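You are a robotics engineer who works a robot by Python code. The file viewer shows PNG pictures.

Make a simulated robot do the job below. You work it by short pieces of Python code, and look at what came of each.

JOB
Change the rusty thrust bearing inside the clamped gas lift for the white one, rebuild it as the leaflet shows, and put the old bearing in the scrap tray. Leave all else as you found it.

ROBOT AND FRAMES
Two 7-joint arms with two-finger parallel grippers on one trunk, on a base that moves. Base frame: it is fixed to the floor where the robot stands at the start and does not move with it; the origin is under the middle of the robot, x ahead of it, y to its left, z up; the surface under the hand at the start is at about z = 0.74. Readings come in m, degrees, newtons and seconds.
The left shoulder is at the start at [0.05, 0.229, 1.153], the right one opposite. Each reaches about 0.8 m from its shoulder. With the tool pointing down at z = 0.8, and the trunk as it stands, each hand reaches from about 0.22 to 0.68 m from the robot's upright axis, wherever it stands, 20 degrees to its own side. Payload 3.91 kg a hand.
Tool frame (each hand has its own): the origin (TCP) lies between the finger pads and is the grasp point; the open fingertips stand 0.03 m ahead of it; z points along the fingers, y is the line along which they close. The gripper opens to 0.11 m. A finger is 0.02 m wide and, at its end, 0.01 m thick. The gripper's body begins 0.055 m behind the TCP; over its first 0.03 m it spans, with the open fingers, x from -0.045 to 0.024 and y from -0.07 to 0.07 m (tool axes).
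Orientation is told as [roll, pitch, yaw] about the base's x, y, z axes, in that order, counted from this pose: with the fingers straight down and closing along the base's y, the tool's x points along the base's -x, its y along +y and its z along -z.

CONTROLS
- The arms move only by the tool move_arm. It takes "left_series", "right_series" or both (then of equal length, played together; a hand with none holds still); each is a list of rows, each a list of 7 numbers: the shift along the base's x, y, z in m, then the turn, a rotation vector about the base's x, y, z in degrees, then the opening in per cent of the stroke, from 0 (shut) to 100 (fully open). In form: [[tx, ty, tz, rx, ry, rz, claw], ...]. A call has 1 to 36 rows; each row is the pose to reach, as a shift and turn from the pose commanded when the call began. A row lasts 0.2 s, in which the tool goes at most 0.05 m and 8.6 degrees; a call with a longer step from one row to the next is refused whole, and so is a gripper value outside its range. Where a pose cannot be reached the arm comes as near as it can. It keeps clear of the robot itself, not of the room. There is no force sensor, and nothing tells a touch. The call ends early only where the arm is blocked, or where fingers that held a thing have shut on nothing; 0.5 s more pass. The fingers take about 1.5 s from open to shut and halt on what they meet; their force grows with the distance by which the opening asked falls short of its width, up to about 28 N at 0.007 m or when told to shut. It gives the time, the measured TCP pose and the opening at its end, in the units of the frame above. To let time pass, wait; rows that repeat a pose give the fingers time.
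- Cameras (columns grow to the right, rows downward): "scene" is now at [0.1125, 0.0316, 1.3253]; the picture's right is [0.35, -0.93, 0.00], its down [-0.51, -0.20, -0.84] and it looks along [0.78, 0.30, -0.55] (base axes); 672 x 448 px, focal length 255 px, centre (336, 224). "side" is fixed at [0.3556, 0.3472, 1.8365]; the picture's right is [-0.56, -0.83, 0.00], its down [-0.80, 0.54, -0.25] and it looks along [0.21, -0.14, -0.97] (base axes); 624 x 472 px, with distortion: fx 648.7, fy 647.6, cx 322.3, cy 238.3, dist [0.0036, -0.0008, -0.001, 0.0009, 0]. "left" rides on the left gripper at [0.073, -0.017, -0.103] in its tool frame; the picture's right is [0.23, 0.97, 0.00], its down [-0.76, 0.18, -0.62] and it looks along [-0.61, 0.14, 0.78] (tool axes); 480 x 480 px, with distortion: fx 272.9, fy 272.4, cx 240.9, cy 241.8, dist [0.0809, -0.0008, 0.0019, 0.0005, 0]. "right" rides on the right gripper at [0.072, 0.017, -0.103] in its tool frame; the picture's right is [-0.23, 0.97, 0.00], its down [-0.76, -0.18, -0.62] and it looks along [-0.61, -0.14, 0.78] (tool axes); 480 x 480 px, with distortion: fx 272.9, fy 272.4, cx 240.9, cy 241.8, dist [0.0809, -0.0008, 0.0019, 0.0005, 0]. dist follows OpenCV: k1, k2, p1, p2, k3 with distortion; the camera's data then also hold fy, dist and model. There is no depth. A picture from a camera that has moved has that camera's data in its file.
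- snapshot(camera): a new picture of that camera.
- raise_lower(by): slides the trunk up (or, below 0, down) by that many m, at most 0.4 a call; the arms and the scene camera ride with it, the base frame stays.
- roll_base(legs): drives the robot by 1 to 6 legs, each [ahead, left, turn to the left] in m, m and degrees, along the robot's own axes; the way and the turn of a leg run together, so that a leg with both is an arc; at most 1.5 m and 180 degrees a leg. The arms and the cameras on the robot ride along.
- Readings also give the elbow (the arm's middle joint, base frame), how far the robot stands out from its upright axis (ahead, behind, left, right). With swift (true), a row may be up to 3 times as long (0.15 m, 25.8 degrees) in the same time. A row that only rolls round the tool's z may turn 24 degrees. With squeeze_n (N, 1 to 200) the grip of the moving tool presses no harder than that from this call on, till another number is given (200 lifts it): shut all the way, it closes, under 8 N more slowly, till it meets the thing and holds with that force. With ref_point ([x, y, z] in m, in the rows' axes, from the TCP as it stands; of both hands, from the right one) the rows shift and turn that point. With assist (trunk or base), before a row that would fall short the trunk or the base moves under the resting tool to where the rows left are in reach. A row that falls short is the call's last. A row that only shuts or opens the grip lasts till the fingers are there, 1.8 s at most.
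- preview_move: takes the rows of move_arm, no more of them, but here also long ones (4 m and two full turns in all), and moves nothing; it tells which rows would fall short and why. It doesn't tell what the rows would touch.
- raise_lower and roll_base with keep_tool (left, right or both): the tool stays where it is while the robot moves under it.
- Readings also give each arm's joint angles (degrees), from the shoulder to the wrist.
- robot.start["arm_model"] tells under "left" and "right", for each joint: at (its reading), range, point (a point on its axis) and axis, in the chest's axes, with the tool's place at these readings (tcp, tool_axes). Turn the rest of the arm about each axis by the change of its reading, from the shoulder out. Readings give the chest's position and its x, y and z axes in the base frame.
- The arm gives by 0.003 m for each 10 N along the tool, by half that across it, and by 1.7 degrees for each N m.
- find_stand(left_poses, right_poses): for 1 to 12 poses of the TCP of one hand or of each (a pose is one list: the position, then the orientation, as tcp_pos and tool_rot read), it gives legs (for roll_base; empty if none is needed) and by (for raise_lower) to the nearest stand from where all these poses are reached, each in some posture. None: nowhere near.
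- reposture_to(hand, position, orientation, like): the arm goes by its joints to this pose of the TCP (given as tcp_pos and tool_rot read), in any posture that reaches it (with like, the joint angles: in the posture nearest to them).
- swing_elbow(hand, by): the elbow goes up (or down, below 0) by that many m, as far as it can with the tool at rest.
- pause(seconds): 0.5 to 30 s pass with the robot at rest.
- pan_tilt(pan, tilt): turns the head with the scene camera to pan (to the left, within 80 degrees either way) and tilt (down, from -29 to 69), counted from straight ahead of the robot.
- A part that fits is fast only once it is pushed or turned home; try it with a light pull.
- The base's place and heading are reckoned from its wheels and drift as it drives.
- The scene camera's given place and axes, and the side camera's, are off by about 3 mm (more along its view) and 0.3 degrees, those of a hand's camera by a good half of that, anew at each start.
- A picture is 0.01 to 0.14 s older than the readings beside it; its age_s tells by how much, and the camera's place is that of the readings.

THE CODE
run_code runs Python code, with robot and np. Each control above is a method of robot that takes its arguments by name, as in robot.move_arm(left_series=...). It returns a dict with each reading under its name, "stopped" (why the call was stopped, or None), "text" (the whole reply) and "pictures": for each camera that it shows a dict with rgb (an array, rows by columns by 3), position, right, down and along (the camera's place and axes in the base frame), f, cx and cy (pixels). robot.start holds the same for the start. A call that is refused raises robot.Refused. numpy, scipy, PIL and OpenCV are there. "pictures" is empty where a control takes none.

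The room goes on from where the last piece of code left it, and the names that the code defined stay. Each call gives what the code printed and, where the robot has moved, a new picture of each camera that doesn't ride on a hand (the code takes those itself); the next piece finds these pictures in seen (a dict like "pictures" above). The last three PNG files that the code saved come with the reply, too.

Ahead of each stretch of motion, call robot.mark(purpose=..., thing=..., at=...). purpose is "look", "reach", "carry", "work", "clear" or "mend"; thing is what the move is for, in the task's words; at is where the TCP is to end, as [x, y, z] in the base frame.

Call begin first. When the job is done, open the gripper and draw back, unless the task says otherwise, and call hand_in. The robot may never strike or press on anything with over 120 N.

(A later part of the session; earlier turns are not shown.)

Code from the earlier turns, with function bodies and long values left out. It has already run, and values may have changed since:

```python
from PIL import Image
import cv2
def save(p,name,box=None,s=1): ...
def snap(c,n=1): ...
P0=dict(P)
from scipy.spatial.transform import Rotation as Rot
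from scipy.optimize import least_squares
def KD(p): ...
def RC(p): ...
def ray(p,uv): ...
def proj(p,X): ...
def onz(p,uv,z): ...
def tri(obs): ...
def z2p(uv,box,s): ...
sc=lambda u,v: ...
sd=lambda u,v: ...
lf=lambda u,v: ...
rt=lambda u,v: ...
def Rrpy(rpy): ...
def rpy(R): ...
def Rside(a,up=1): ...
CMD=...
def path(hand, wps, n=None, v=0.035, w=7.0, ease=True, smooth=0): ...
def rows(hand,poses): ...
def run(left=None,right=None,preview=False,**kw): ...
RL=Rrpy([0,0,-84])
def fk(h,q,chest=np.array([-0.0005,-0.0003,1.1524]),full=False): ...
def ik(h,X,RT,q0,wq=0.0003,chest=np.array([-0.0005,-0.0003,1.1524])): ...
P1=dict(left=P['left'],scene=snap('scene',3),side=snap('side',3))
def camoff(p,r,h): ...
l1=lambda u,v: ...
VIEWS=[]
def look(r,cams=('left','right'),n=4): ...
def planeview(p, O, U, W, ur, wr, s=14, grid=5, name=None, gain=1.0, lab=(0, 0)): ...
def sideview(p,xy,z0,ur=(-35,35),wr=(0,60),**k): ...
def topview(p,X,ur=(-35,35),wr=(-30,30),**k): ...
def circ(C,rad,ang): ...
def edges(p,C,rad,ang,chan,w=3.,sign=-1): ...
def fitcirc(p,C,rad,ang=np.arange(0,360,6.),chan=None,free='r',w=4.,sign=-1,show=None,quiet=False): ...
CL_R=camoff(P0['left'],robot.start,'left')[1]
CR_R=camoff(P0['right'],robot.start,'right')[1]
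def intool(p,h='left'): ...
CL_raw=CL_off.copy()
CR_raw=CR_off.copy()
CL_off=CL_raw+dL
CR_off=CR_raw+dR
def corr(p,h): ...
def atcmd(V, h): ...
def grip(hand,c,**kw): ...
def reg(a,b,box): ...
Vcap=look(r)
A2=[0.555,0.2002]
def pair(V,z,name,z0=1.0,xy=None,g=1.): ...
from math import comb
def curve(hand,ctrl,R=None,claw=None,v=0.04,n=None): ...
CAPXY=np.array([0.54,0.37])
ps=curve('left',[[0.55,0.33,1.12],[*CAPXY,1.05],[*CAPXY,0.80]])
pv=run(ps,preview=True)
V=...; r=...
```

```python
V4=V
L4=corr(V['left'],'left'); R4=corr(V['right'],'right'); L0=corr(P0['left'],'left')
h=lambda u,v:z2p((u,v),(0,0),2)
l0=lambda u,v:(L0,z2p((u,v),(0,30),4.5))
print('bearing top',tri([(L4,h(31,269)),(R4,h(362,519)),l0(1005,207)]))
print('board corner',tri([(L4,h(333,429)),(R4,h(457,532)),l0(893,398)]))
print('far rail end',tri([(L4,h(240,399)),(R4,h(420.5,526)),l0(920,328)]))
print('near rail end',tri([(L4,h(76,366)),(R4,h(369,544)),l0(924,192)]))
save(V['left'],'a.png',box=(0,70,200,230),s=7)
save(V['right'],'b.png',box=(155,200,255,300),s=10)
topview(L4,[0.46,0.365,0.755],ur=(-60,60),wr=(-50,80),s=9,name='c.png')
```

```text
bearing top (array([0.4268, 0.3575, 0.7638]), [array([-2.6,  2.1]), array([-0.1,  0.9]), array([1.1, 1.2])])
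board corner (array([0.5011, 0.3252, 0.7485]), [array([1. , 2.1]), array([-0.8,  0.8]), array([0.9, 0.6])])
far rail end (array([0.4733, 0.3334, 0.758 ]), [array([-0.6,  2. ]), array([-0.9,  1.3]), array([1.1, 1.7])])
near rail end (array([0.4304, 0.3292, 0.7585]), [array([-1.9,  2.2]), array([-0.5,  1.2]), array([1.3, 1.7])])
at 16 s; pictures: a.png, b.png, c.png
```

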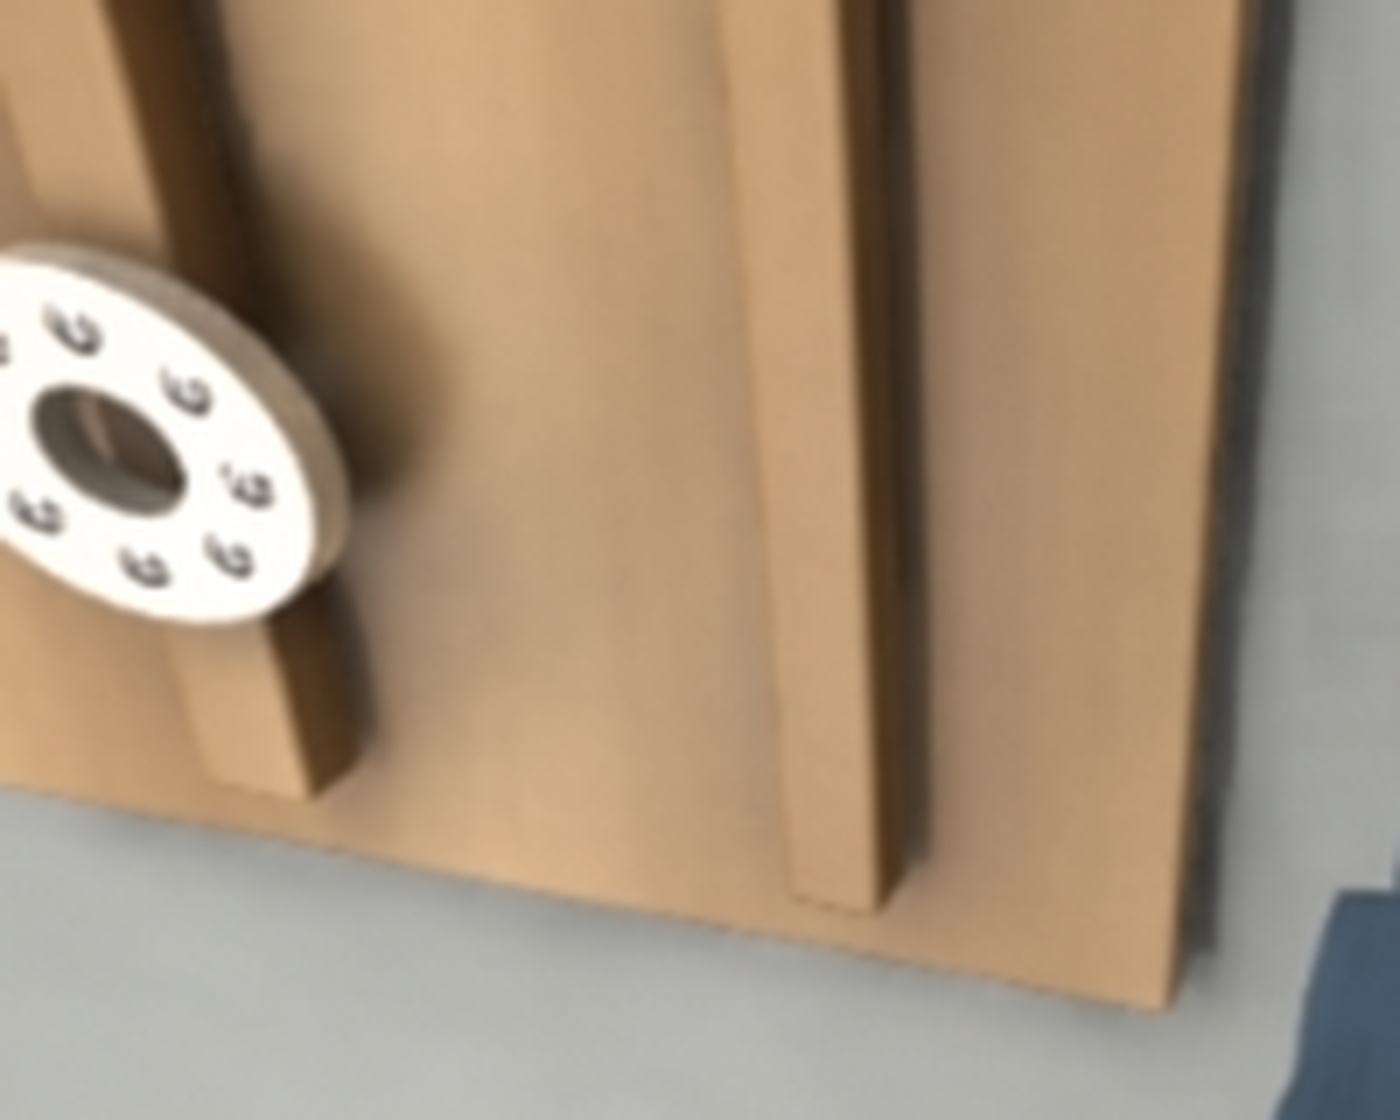

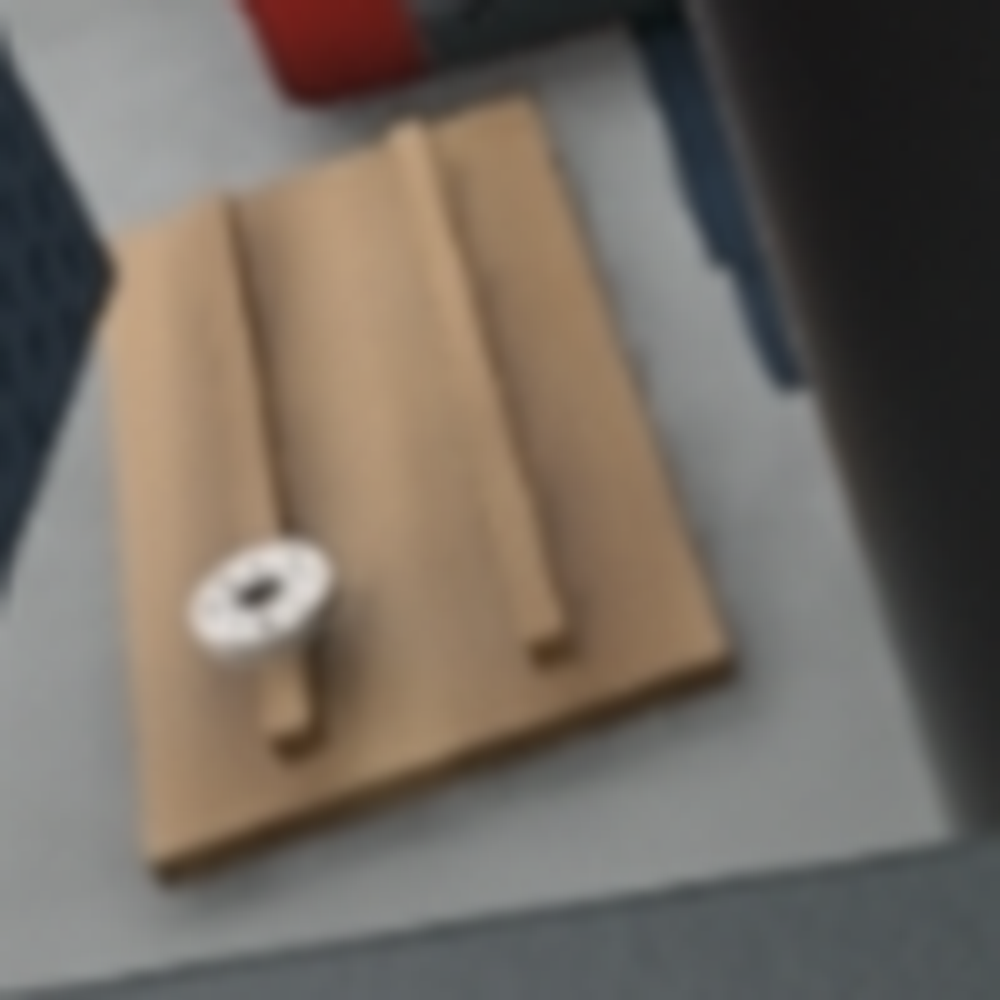

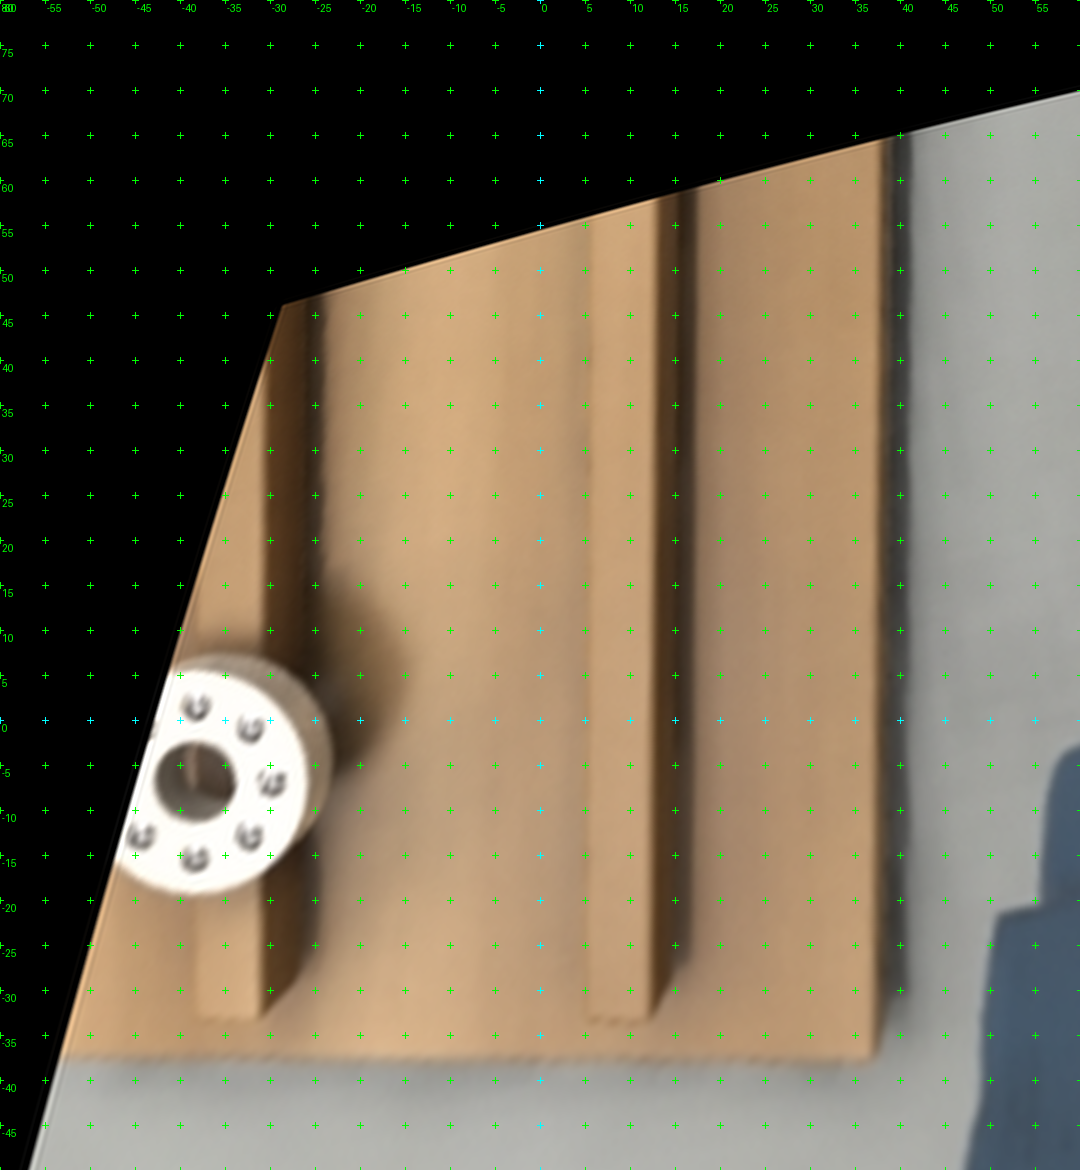

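```python
def posest(V,hh):
    r=V['r']; off,Rc=(CL_raw,CL_R) if hh=='left' else (CR_raw,CR_R)
    Rt=RC(V[hh])@Rc.T; Rr=Rrpy(r[hh+'_tool_rot']); X,Rf=fk(hh,r[hh+'_joint angles'],np.array([-0.0005,0.0,1.1525]))
    Rm=Rot.from_matrix([Rt,Rr,Rf]).mean().as_matrix()
    return np.mean([V[hh]['position']-Rm@off,np.array(r[hh+'_tcp_pos']),X],0),Rm
r1={'left_tcp_pos':[0.5491,0.2141,1.1713],'left_tool_rot':[-0.4,0.1,-84.1],'left_joint angles':[116.7,28.9,-98.4,62.4,108.7,-105.3,-49.7]}
HV={'L0':({'left':P0['left'],'r':robot.start},'left'),'R0':({'right':P0['right'],'r':robot.start},'right'),'L1':({'left':P1['left'],'r':r1},'left'),'L2':(VIEWS[0],'left'),'R2':(VIEWS[0],'right'),'L4':(V4,'left')}
a4=lambda u,v:z2p((u,v),(0,70),7); b4=lambda u,v:z2p((u,v),(155,200),10)-[0.5,0.1]
OBS={
'cap':[('scene',z2p((437,267),(315,200),20)),('side',z2p((467,340),(300,180),14)),('L1',h(482,313)),('L2',h(483.5,365.5)),('R2',proj(VIEWS[0]['right'],np.r_[0.555-0.0026,0.199,1.0448]))],
'bnr':[('scene',sc(1220,942)[1]),('side',sd(1394,918)[1]),('L0',lf(388,340)[1]),('R0',h(719,241)),('L1',h(429,241)),('L2',h(419.5,246))],
'bnl':[('scene',sc(981,887)[1]),('side',sd(1196,1082)[1]),('L0',lf(694,390)[1]),('R0',h(865,189)),('L1',h(455,85)),('L2',h(448,58))],
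'bfl':[('scene',sc(1029,773)[1]),('side',sd(1090,957)[1]),('L0',lf(708,567)[1]),('L1',h(544,112)),('L2',h(557,91))],
'brg':[('scene',sc(664,968)[1]),('L0',lf(1005,207)[1]),('L4',a4(109,451)),('R2',b4(259,594))],
'bc':[('scene',sc(828,876)[1]),('L0',lf(893,398)[1]),('L4',a4(1166,1012)),('R2',b4(733,653))],
'bc2':[('scene',sc(724,1070)[1]),('L0',lf(901,85)[1]),('R2',b4(151,863))],
'fr':[('scene',sc(777,908)[1]),('L0',lf(920,328)[1]),('L4',a4(833,905)),('R2',b4(546,635))],
'nr':[('scene',sc(732,990)[1]),('L0',lf(924,192)[1]),('L4',a4(262,789)),('R2',b4(292,733))]}
def BA():
    names=list(OBS); hv=list(HV); PE={k:posest(*HV[k]) for k in hv}
    def cams(v):
        C={}
        for i,k in enumerate(('scene','side')):
            q=dict(P0[k]); q['position']=q['position']+v[6*i:6*i+3]*0.003; q['right'],q['down'],q['along']=(Rot.from_rotvec(v[6*i+3:6*i+6]*0.0035).as_matrix()@RC(P0[k])).T; C[k]=q
        M={}
        for i,(hh,off,Rc) in enumerate((('left',CL_off,CL_R),('right',CR_off,CR_R))):
            d=Rot.from_rotvec(v[12+6*i+3:12+6*i+6]*0.003).as_matrix(); tip=np.array([0,0,0.03])
            M[hh]=(tip+d@(off-tip)+v[12+6*i:12+6*i+3]*0.0004,d@Rc)
        for i,k in enumerate(hv):
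            W,hh=HV[k]; X,R=PE[k]; X=X+v[24+6*i:27+6*i]*0.0005; R=Rot.from_rotvec(v[27+6*i:30+6*i]*0.001).as_matrix()@R
            q=dict(W[hh]); q['position']=X+R@M[hh][0]; q['right'],q['down'],q['along']=(R@M[hh][1]).T; C[k]=q
        return C,M
    n=24+6*len(hv); C,_=cams(np.zeros(n))
    X0=np.array([tri([(C[k],uv) for k,uv in OBS[m]])[0] for m in names])
    def f(v):
        C,_=cams(v); X=X0+v[n:].reshape(-1,3)*1e-3
        return np.r_[v[:n],np.concatenate([(proj(C[k],X[j])-uv)/0.35 for j,m in enumerate(names) for k,uv in OBS[m]])]
    s=least_squares(f,np.zeros(n+3*len(names))); cov=np.linalg.inv(s.jac.T@s.jac); sdv=np.sqrt(np.diag(cov))
    X=X0+s.x[n:].reshape(-1,3)*1e-3
    for j,m in enumerate(names): print(m,X[j],sdv[n+3*j:n+3*j+3].round(2))
    print('rms',np.sqrt(np.mean(s.fun[n:]**2))); print(s.x[:n].reshape(-1,6).round(2)); print(sdv[:24].reshape(-1,6).round(2))
    return cams(s.x)
CB,MB=BA()
for k,uv in (('R2',b4(738,676)),('L4',a4(1195,955))):
    o,d=ray(CB[k],uv); Xc=tri([(CB[kk],u) for kk,u in OBS['bc']])[0]; t=((Xc-o)[:2]@d[:2])/(d[:2]@d[:2]); print('board bottom',o+t*d)
```

```text
cap [0.5546 0.2    1.0439] [0.41 0.53 0.53]
bnr [0.525  0.1418 0.7578] [0.58 0.55 1.39]
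bnl [0.5141 0.2512 0.7581] [0.52 0.5  1.43]
bfl [0.5838 0.2585 0.7576] [0.68 0.55 1.8 ]
brg [0.4263 0.3574 0.7612] [0.48 0.51 0.79]
bc [0.501  0.3253 0.7473] [0.45 0.54 0.81]
bc2 [0.4027 0.316  0.7467] [0.52 0.65 1.08]
fr [0.4727 0.3328 0.7556] [0.44 0.53 0.8 ]
nr [0.4294 0.3283 0.7553] [0.46 0.53 0.78]
rms 0.506639594734939
[[ 0.32  0.4   0.09 -0.02 -0.14  0.32]
 [ 0.13  0.75 -0.2   0.53  0.45 -0.21]
 [-0.16 -0.06 -0.87 -0.78 -0.19 -0.77]
 [-0.51  0.34 -0.3  -0.12 -1.09 -1.05]
 [ 0.26  0.15  0.15  0.11 -0.24 -0.08]
 [-0.27  0.18 -0.16  0.06  0.26  0.05]
 [ 0.66  0.23  0.47  0.97 -0.1   0.17]
 [-0.72 -0.22 -0.42 -0.75 -0.17  0.12]
 [ 0.16 -0.56 -0.91 -0.7  -0.18 -0.01]
 [-0.16  0.04  0.88 -0.04  0.14  0.04]]
[[0.66 0.56 0.52 0.62 0.75 0.79]
 [0.63 0.62 0.84 0.5  0.5  0.85]
 [0.91 0.83 0.94 0.49 0.45 0.72]
 [0.93 0.87 0.95 0.64 0.59 0.59]]
board bottom [0.501  0.325  0.7424]
board bottom [0.5014 0.325  0.7359]
at 16 s; pictures: none, as the robot has not moved
```

```python
CL_R0=CL_R.copy(); CR_R0=CR_R.copy()
MOUNT={'left':MB['left'],'right':MB['right']}; print(MOUNT)
def camat(p,hh,X,R):
    q=dict(p); q['position']=X+R@MOUNT[hh][0]; q['right'],q['down'],q['along']=(R@MOUNT[hh][1]).T; return q
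def atcmd(V,hh): return camat(V[hh],hh,*V['cmd'][hh][:2])
def atest(V,hh): return camat(V[hh],hh,*posest(V,hh))
def look(r,cams=('left','right'),n=5):
    V={c:snap(c,n) for c in cams}; V['r']=r; V['cmd']={k:list(CMD[k]) for k in CMD}; VIEWS.append(V)
    for k in ('left','right'):
        if k in cams:
            X,R=posest(V,k); print(' ',k,'est-cmd mm',((X-CMD[k][0])*1000).round(2),'deg',Rot.from_matrix(R@CMD[k][1].T).as_rotvec(degrees=True).round(2))
    print('view',len(VIEWS)-1)
    return V
r=run(curve('left',[[*CAPXY,0.7755]],n=5)); V=look(r,('left','scene'))
a=topview(atcmd(V,'left'),[*CAPXY,0.7558],ur=(-30,30),s=13)
robot.mark(purpose="clear",thing="red cap",at=[*CAPXY,0.85])
r=grip('left',32); V=look(r,('left','scene')); Vcapdown=V
b=topview(atcmd(V,'left'),[*CAPXY,0.7558],ur=(-30,30),s=13)
Image.fromarray(np.hstack([a,b])).save('a.png')
```

```text
{'left': (array([ 0.0718, -0.0172, -0.1045]), array([[ 0.2299, -0.7612, -0.6064],
       [ 0.9732,  0.1786,  0.1448],
       [-0.002 , -0.6234,  0.7819]])), 'right': (array([ 0.0722,  0.0181, -0.1007]), array([[-0.224 , -0.7597, -0.6105],
       [ 0.9746, -0.1746, -0.1402],
       [-0.0001, -0.6264,  0.7795]]))}
left cmd [0.54   0.37   0.7755] read [0.5407, 0.3682, 0.7744] [-0.1, 0.1, -84.1] open 0.0207 q [78.6, 44.2, -108.5, 61.8, 95.4, -62.9, -66.4]
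t 17.4 stopped None chest [0.0002, 0.0007, 1.1531] base [-0.001, 0.0001, -0.1]
  left est-cmd mm [ 0.21 -1.13 -0.87] deg [ 0.01  0.02 -0.05]
view 5
left cmd [0.54   0.37   0.7755] read [0.5406, 0.3684, 0.7742] [-0.1, 0.1, -84.1] open 0.0359 q [78.6, 44.2, -108.5, 61.8, 95.4, -62.9, -66.4]
t 17.9 stopped None chest [0.0002, 0.0007, 1.1531] base [-0.001, 0.0001, -0.1]
  left est-cmd mm [ 0.14 -1.03 -0.97] deg [ 0.01  0.02 -0.05]
view 6
at 18 s; pictures: scene, side, a.png
```

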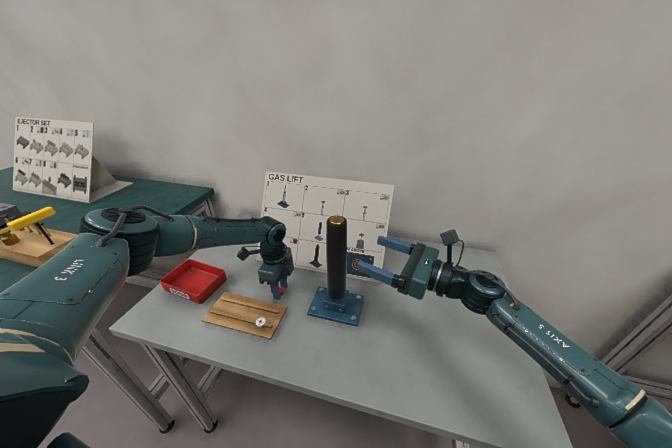

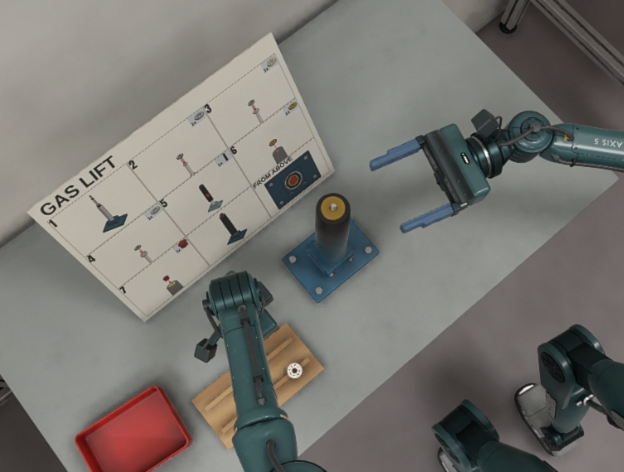

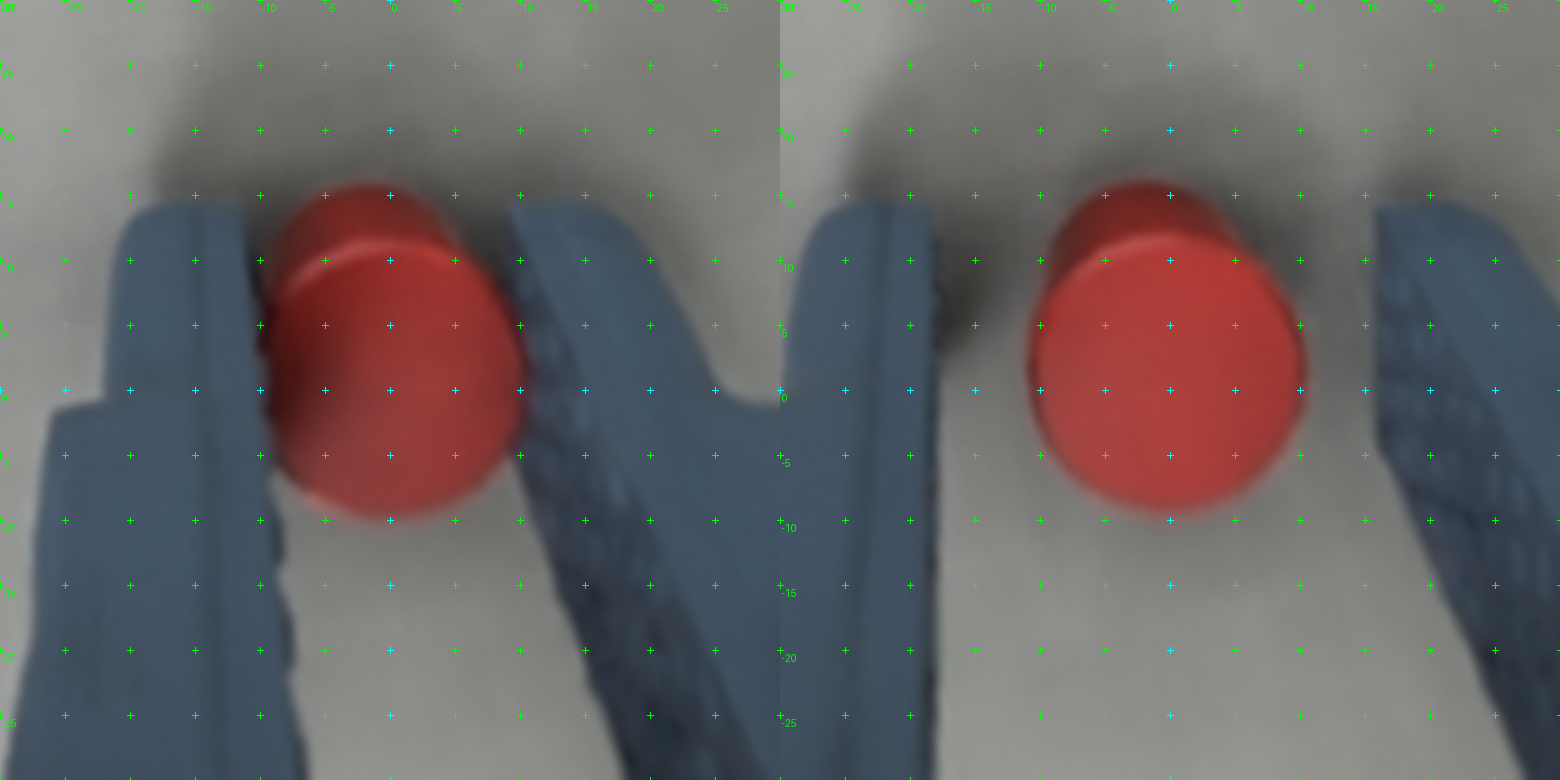

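```python
def chain(hand,*segs):
    sv=list(CMD[hand]); out=[]
    for s in segs:
        ps=s(); out+=ps; CMD[hand]=list(ps[-1])
    CMD[hand]=sv; return out
def poly(hand,pts,rad=0.05,claw=None,cspan=(0.15,0.85),R=None,v=0.04,n=None,slow_end=True):
    # polyline with rounded corners, eased
    p0,R0_,c0=CMD[hand]; Pp=[p0]+[np.array(p,float) for p in pts]; B=[Pp[0]]
    rads=rad if hasattr(rad,'__len__') else [rad]*len(pts)
    for i in range(1,len(Pp)-1):
        a,b,c=Pp[i-1:i+2]; la,lc=np.linalg.norm(a-b),np.linalg.norm(c-b)
        ra,rc=rads[i-1] if hasattr(rads[i-1],'__len__') else (rads[i-1],)*2
        s=b+(a-b)/la*min(ra,la); e=b+(c-b)/lc*min(rc,lc)
        B+=[(1-t)**2*s+2*t*(1-t)*b+t*t*e for t in np.linspace(0,1,30)]
    B=np.array(B+[Pp[-1]]); s=np.r_[0,np.cumsum(np.linalg.norm(np.diff(B,axis=0),axis=1))]
    if n is None: n=int(np.ceil(s[-1]/v+2.6))
    w=np.ones(n)
    if n>=6: w[0]=0.3;w[1]=0.7;w[-3]=0.75;w[-2]=0.45;w[-1]=0.2
    elif n>=3: w[0]=w[-1]=0.5
    u=np.cumsum(w)/w.sum(); R=R0_ if R is None else R; claw=c0 if claw is None else claw; rv=Rot.from_matrix(R@R0_.T).as_rotvec()
    return [[np.array([np.interp(x*s[-1],s,B[:,k]) for k in range(3)]),Rot.from_rotvec(rv*x).as_matrix()@R0_,c0+(claw-c0)*np.clip((x-cspan[0])/(cspan[1]-cspan[0]),0,1)] for x in u]
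A2=np.array([0.555,0.2])
robot.mark(purpose="reach",thing="brass washer",at=[*A2,1.0558])
ps=poly('left',[[*CAPXY,1.105],[*A2,1.105],[*A2,1.062]],rad=[(0.2,0.1),(0.05,0.025)],claw=38)
r=run(ps); V=look(r)
pair(V,1.0283,'a.png')
fitcirc(atcmd(V,'left'),[*A2,1.0278],0.016,chan=[.3,.6,.1])
```

```text
left cmd [0.555 0.2   1.062] read [0.5548, 0.2002, 1.0628] [0.2, 0.0, -84.0] open 0.0416 q [107.1, 32.1, -100.0, 72.9, 103.9, -93.4, -44.1]
t 21.3 stopped None chest [0.0002, 0.0007, 1.1523] base [-0.001, 0.0001, -0.1]
  left est-cmd mm [-1.17 -0.28  0.8 ] deg [-0.   -0.23 -0.02]
  right est-cmd mm [-0.74  0.28 -0.85] deg [ 0.06 -0.06  0.24]
view 7
  circle [ 555.11  200.16 1027.8 ] dia 31.45 rms 0.156
at 21 s; pictures: scene, side, a.png
```

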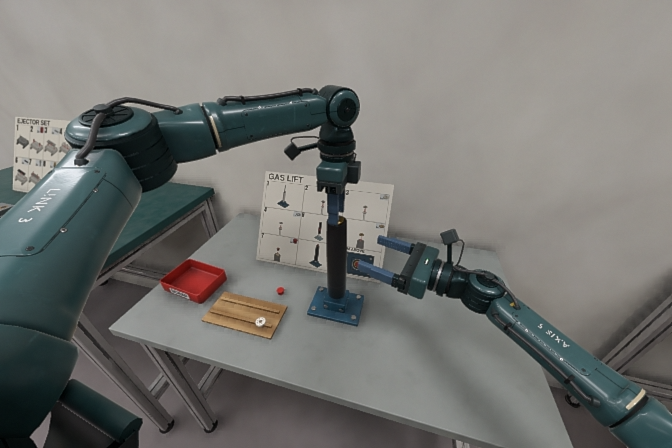

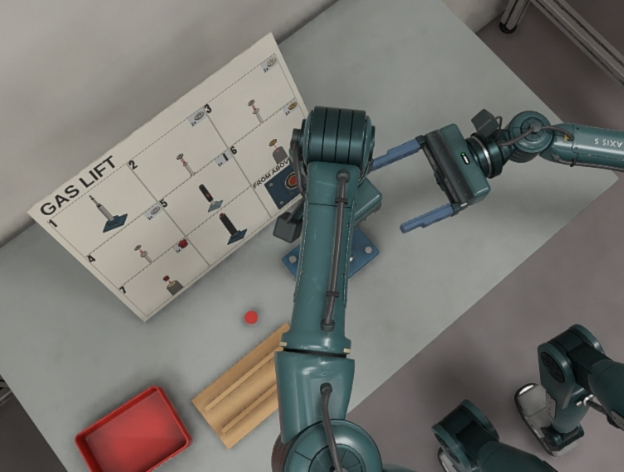

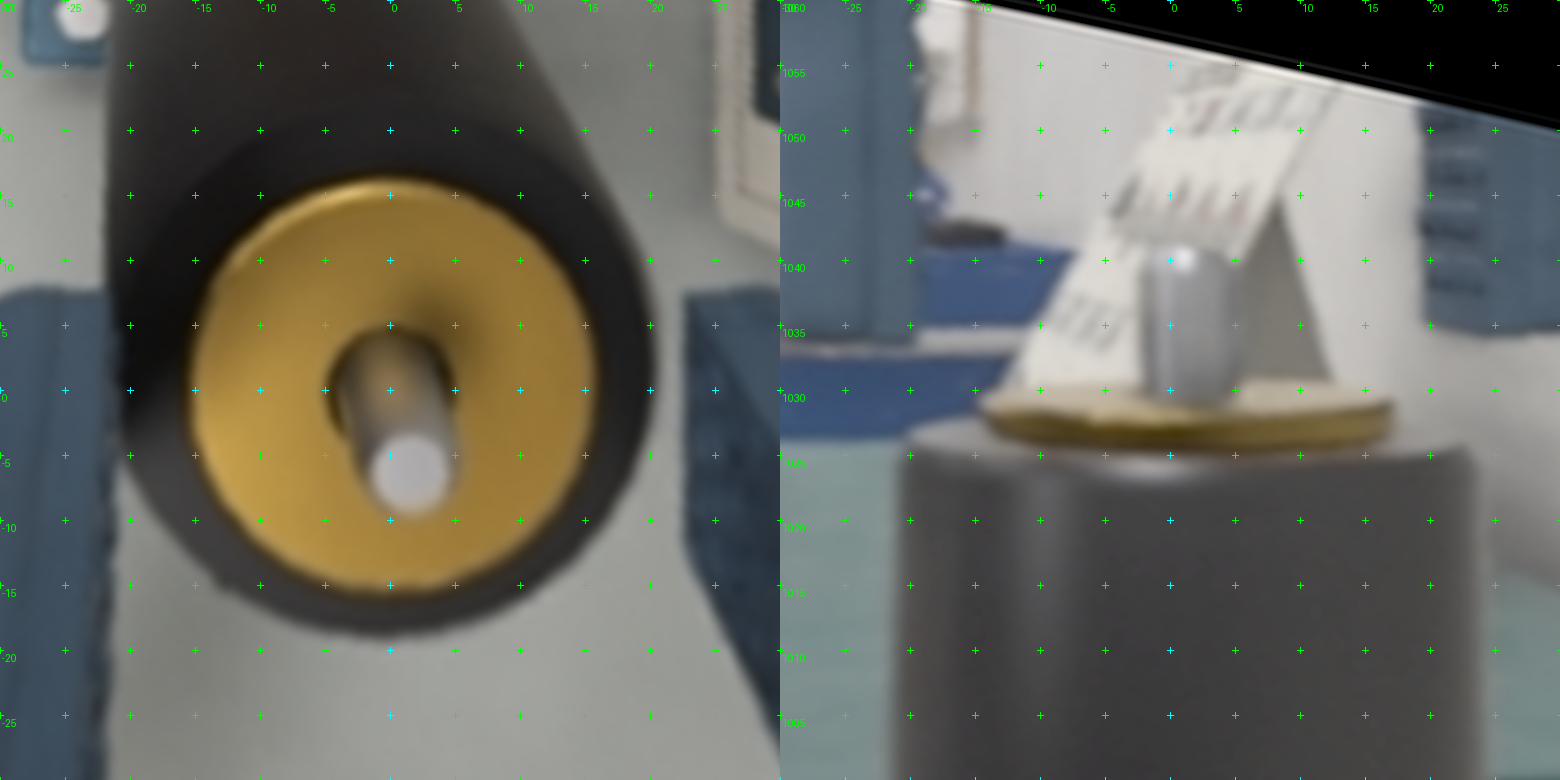

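```python
r=run(path('left',[([*A2,1.0553],)],n=2)); V=look(r)
pair(V,1.0283,'a.png')
fitcirc(atcmd(V,'left'),[*A2,1.0278],0.016,chan=[.3,.6,.1])
```

```text
left cmd [0.555  0.2    1.0553] read [0.5543, 0.1997, 1.0571] [0.2, 0.0, -84.0] open 0.0416 q [106.4, 32.4, -100.1, 73.4, 103.4, -92.7, -43.8]
t 21.9 stopped None chest [0.0003, 0.0007, 1.1523] base [-0.001, 0.0001, -0.1]
  left est-cmd mm [-0.96  0.11  0.99] deg [-0.01 -0.24  0.04]
  right est-cmd mm [-0.74  0.31 -0.93] deg [ 0.05 -0.02  0.2 ]
view 8
  circle [ 555.16  200.01 1027.8 ] dia 31.51 rms 0.228
at 22 s; pictures: scene, side, a.png
```

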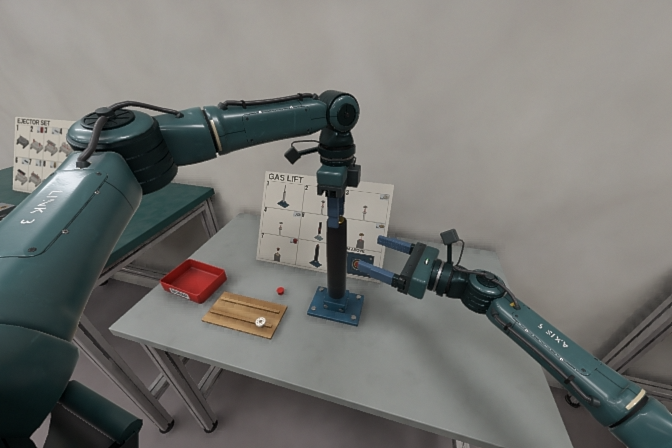

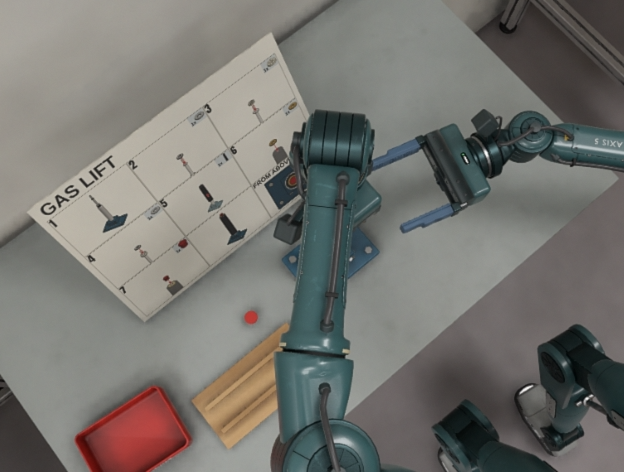

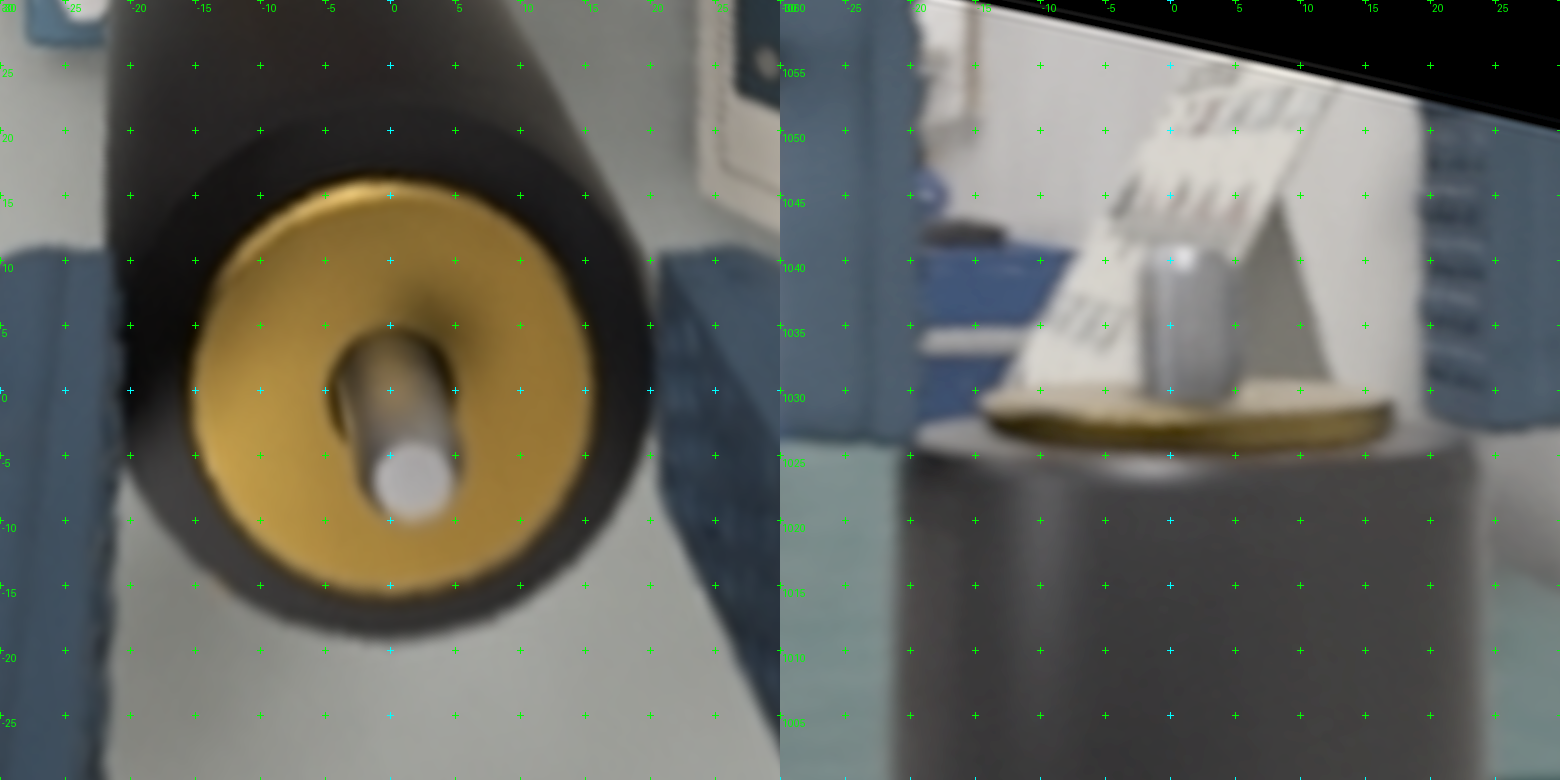

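```python
r=grip('left',0,squeeze_n=12); Vbr=look(r)
pair(Vbr,1.0283,'a.png')
fitcirc(atcmd(Vbr,'left'),[*A2,1.0278],0.016,chan=[.3,.6,.1],ang=np.r_[30:150:5,210:330:5])
if 0.028<r['left_opening']<0.034:
    robot.mark(purpose="carry",thing="brass washer, to the far rail of the board",at=[0.4636,0.42,0.786])
    r=run(path('left',[([*A2,1.0753],)],n=5)); V=look(r)
    pair(V,1.0483,'b.png')
    fitcirc(atcmd(V,'left'),[*A2,1.0478],0.016,chan=[.3,.6,.1],ang=np.r_[30:150:5,210:330:5])
```

```text
left cmd [0.555  0.2    1.0553] read [0.5542, 0.1997, 1.0573] [0.2, 0.0, -84.0] open 0.0311 q [106.4, 32.4, -100.1, 73.4, 103.4, -92.7, -43.8]
t 23.2 stopped None chest [0.0002, 0.0007, 1.1523] base [-0.001, 0.0001, -0.1]
  left est-cmd mm [-1.03  0.14  1.09] deg [-0.01 -0.24  0.04]
  right est-cmd mm [-0.76  0.32 -0.88] deg [ 0.07 -0.05  0.2 ]
view 9
  circle [ 554.82  199.78 1027.8 ] dia 31.7 rms 0.125
left cmd [0.555  0.2    1.0753] read [0.5544, 0.201, 1.0751] [0.2, 0.0, -84.0] open 0.0311 q [108.7, 31.6, -100.6, 71.8, 105.1, -94.2, -44.7]
t 24.5 stopped None chest [-0.0002, 0.0011, 1.1523] base [-0.001, 0.0001, -0.1]
  left est-cmd mm [-0.35  0.24 -0.39] deg [-0.02 -0.25  0.02]
  right est-cmd mm [-0.97  0.51 -0.77] deg [ 0.08 -0.06  0.26]
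view 10
  circle [ 554.38  200.59 1047.8 ] dia 30.65 rms 0.38
at 25 s; pictures: scene, side, a.png, b.png
```

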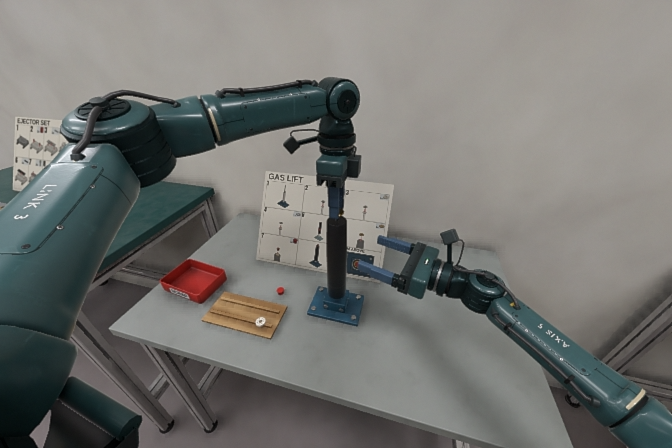

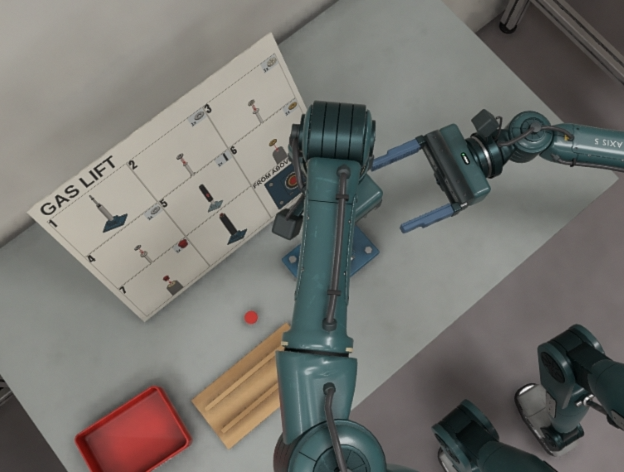

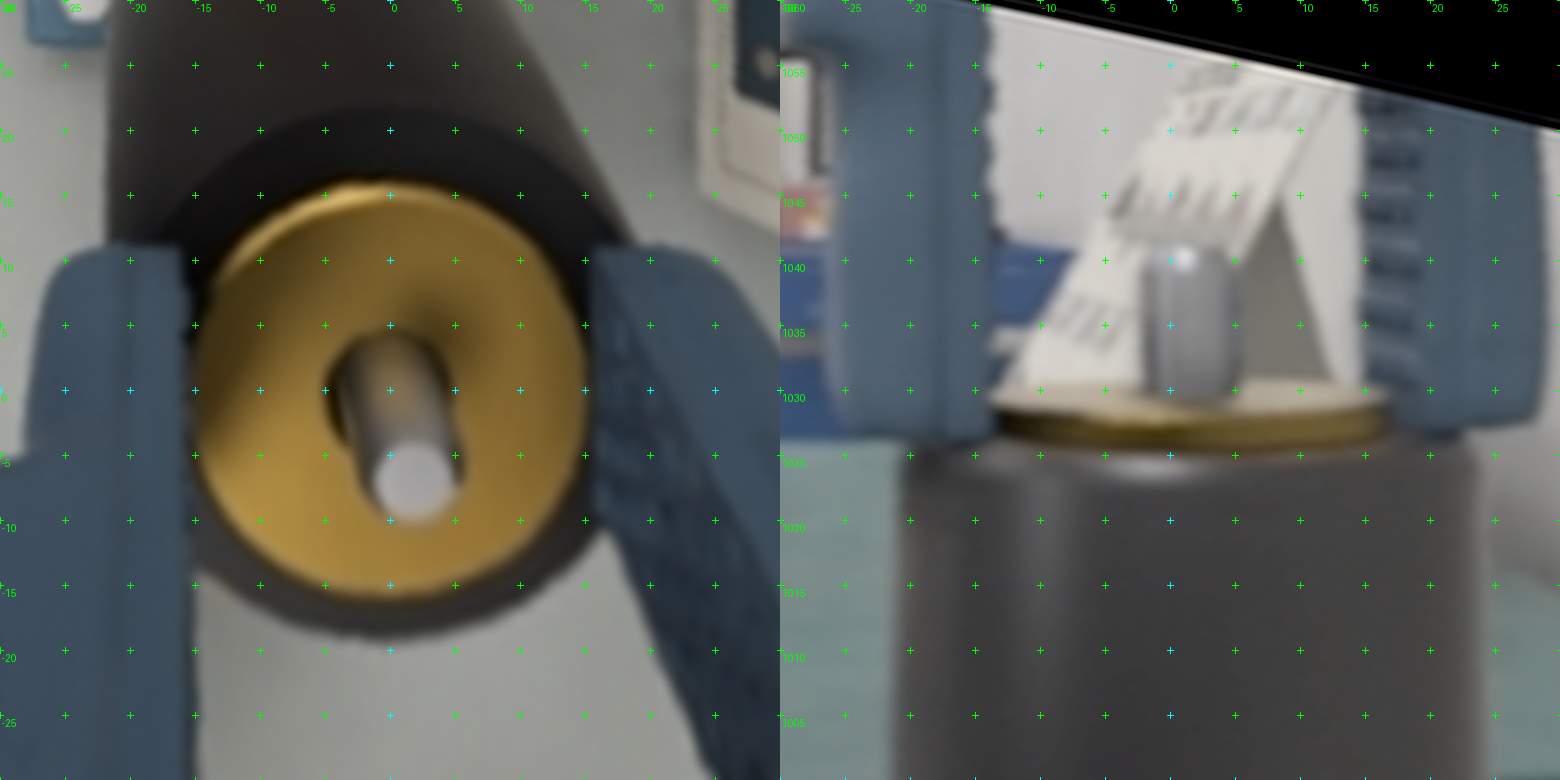

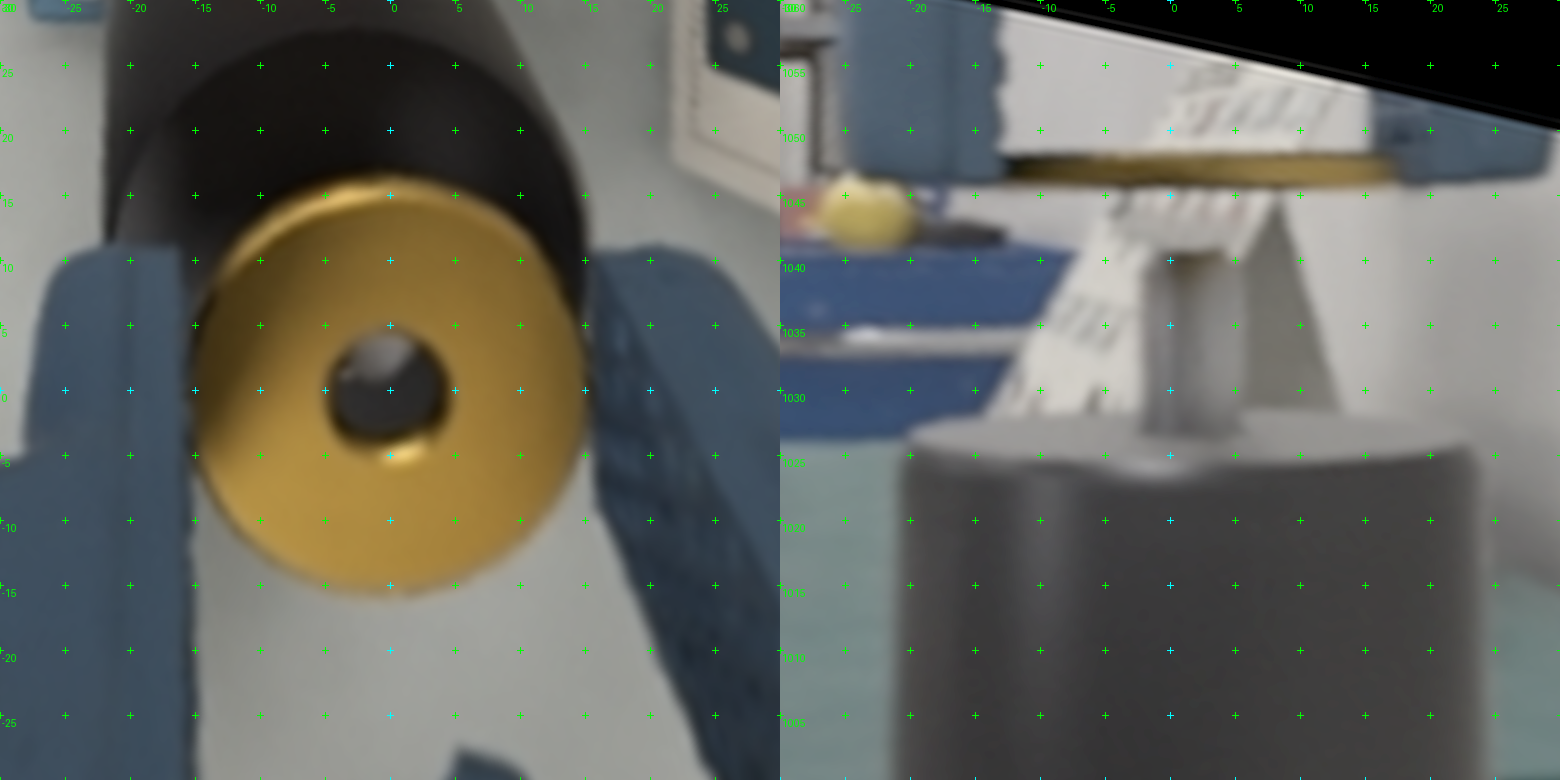

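```python
BRXY=np.array([0.4622,0.4373])
ps=poly('left',[[0.55,0.215,1.09],[*BRXY,1.09],[*BRXY,0.795]],rad=[0.015,(0.15,0.22)],v=0.036)
r=run(ps); V=look(r)
topview(atcmd(V,'left'),[*BRXY,0.7555],ur=(-60,40),wr=(-50,60),s=9,name='a.png')
save(V['right'],'b.png',box=(150,180,250,280),s=9)
```

```text
left cmd [0.4622 0.4373 0.795 ] read [0.4625, 0.4368, 0.7942] [0.0, 0.0, -84.0] open 0.0311 q [83.2, 63.3, -112.1, 80.5, 91.7, -61.7, -66.7]
t 28.4 stopped None chest [-0.0002, 0.001, 1.1527] base [-0.001, 0.0001, -0.1]
  left est-cmd mm [-0.13 -0.21 -0.59] deg [-0.03 -0.05 -0.04]
  right est-cmd mm [-0.74  0.25 -0.89] deg [ 0.06 -0.06  0.23]
view 11
at 28 s; pictures: scene, side, a.png, b.png
```

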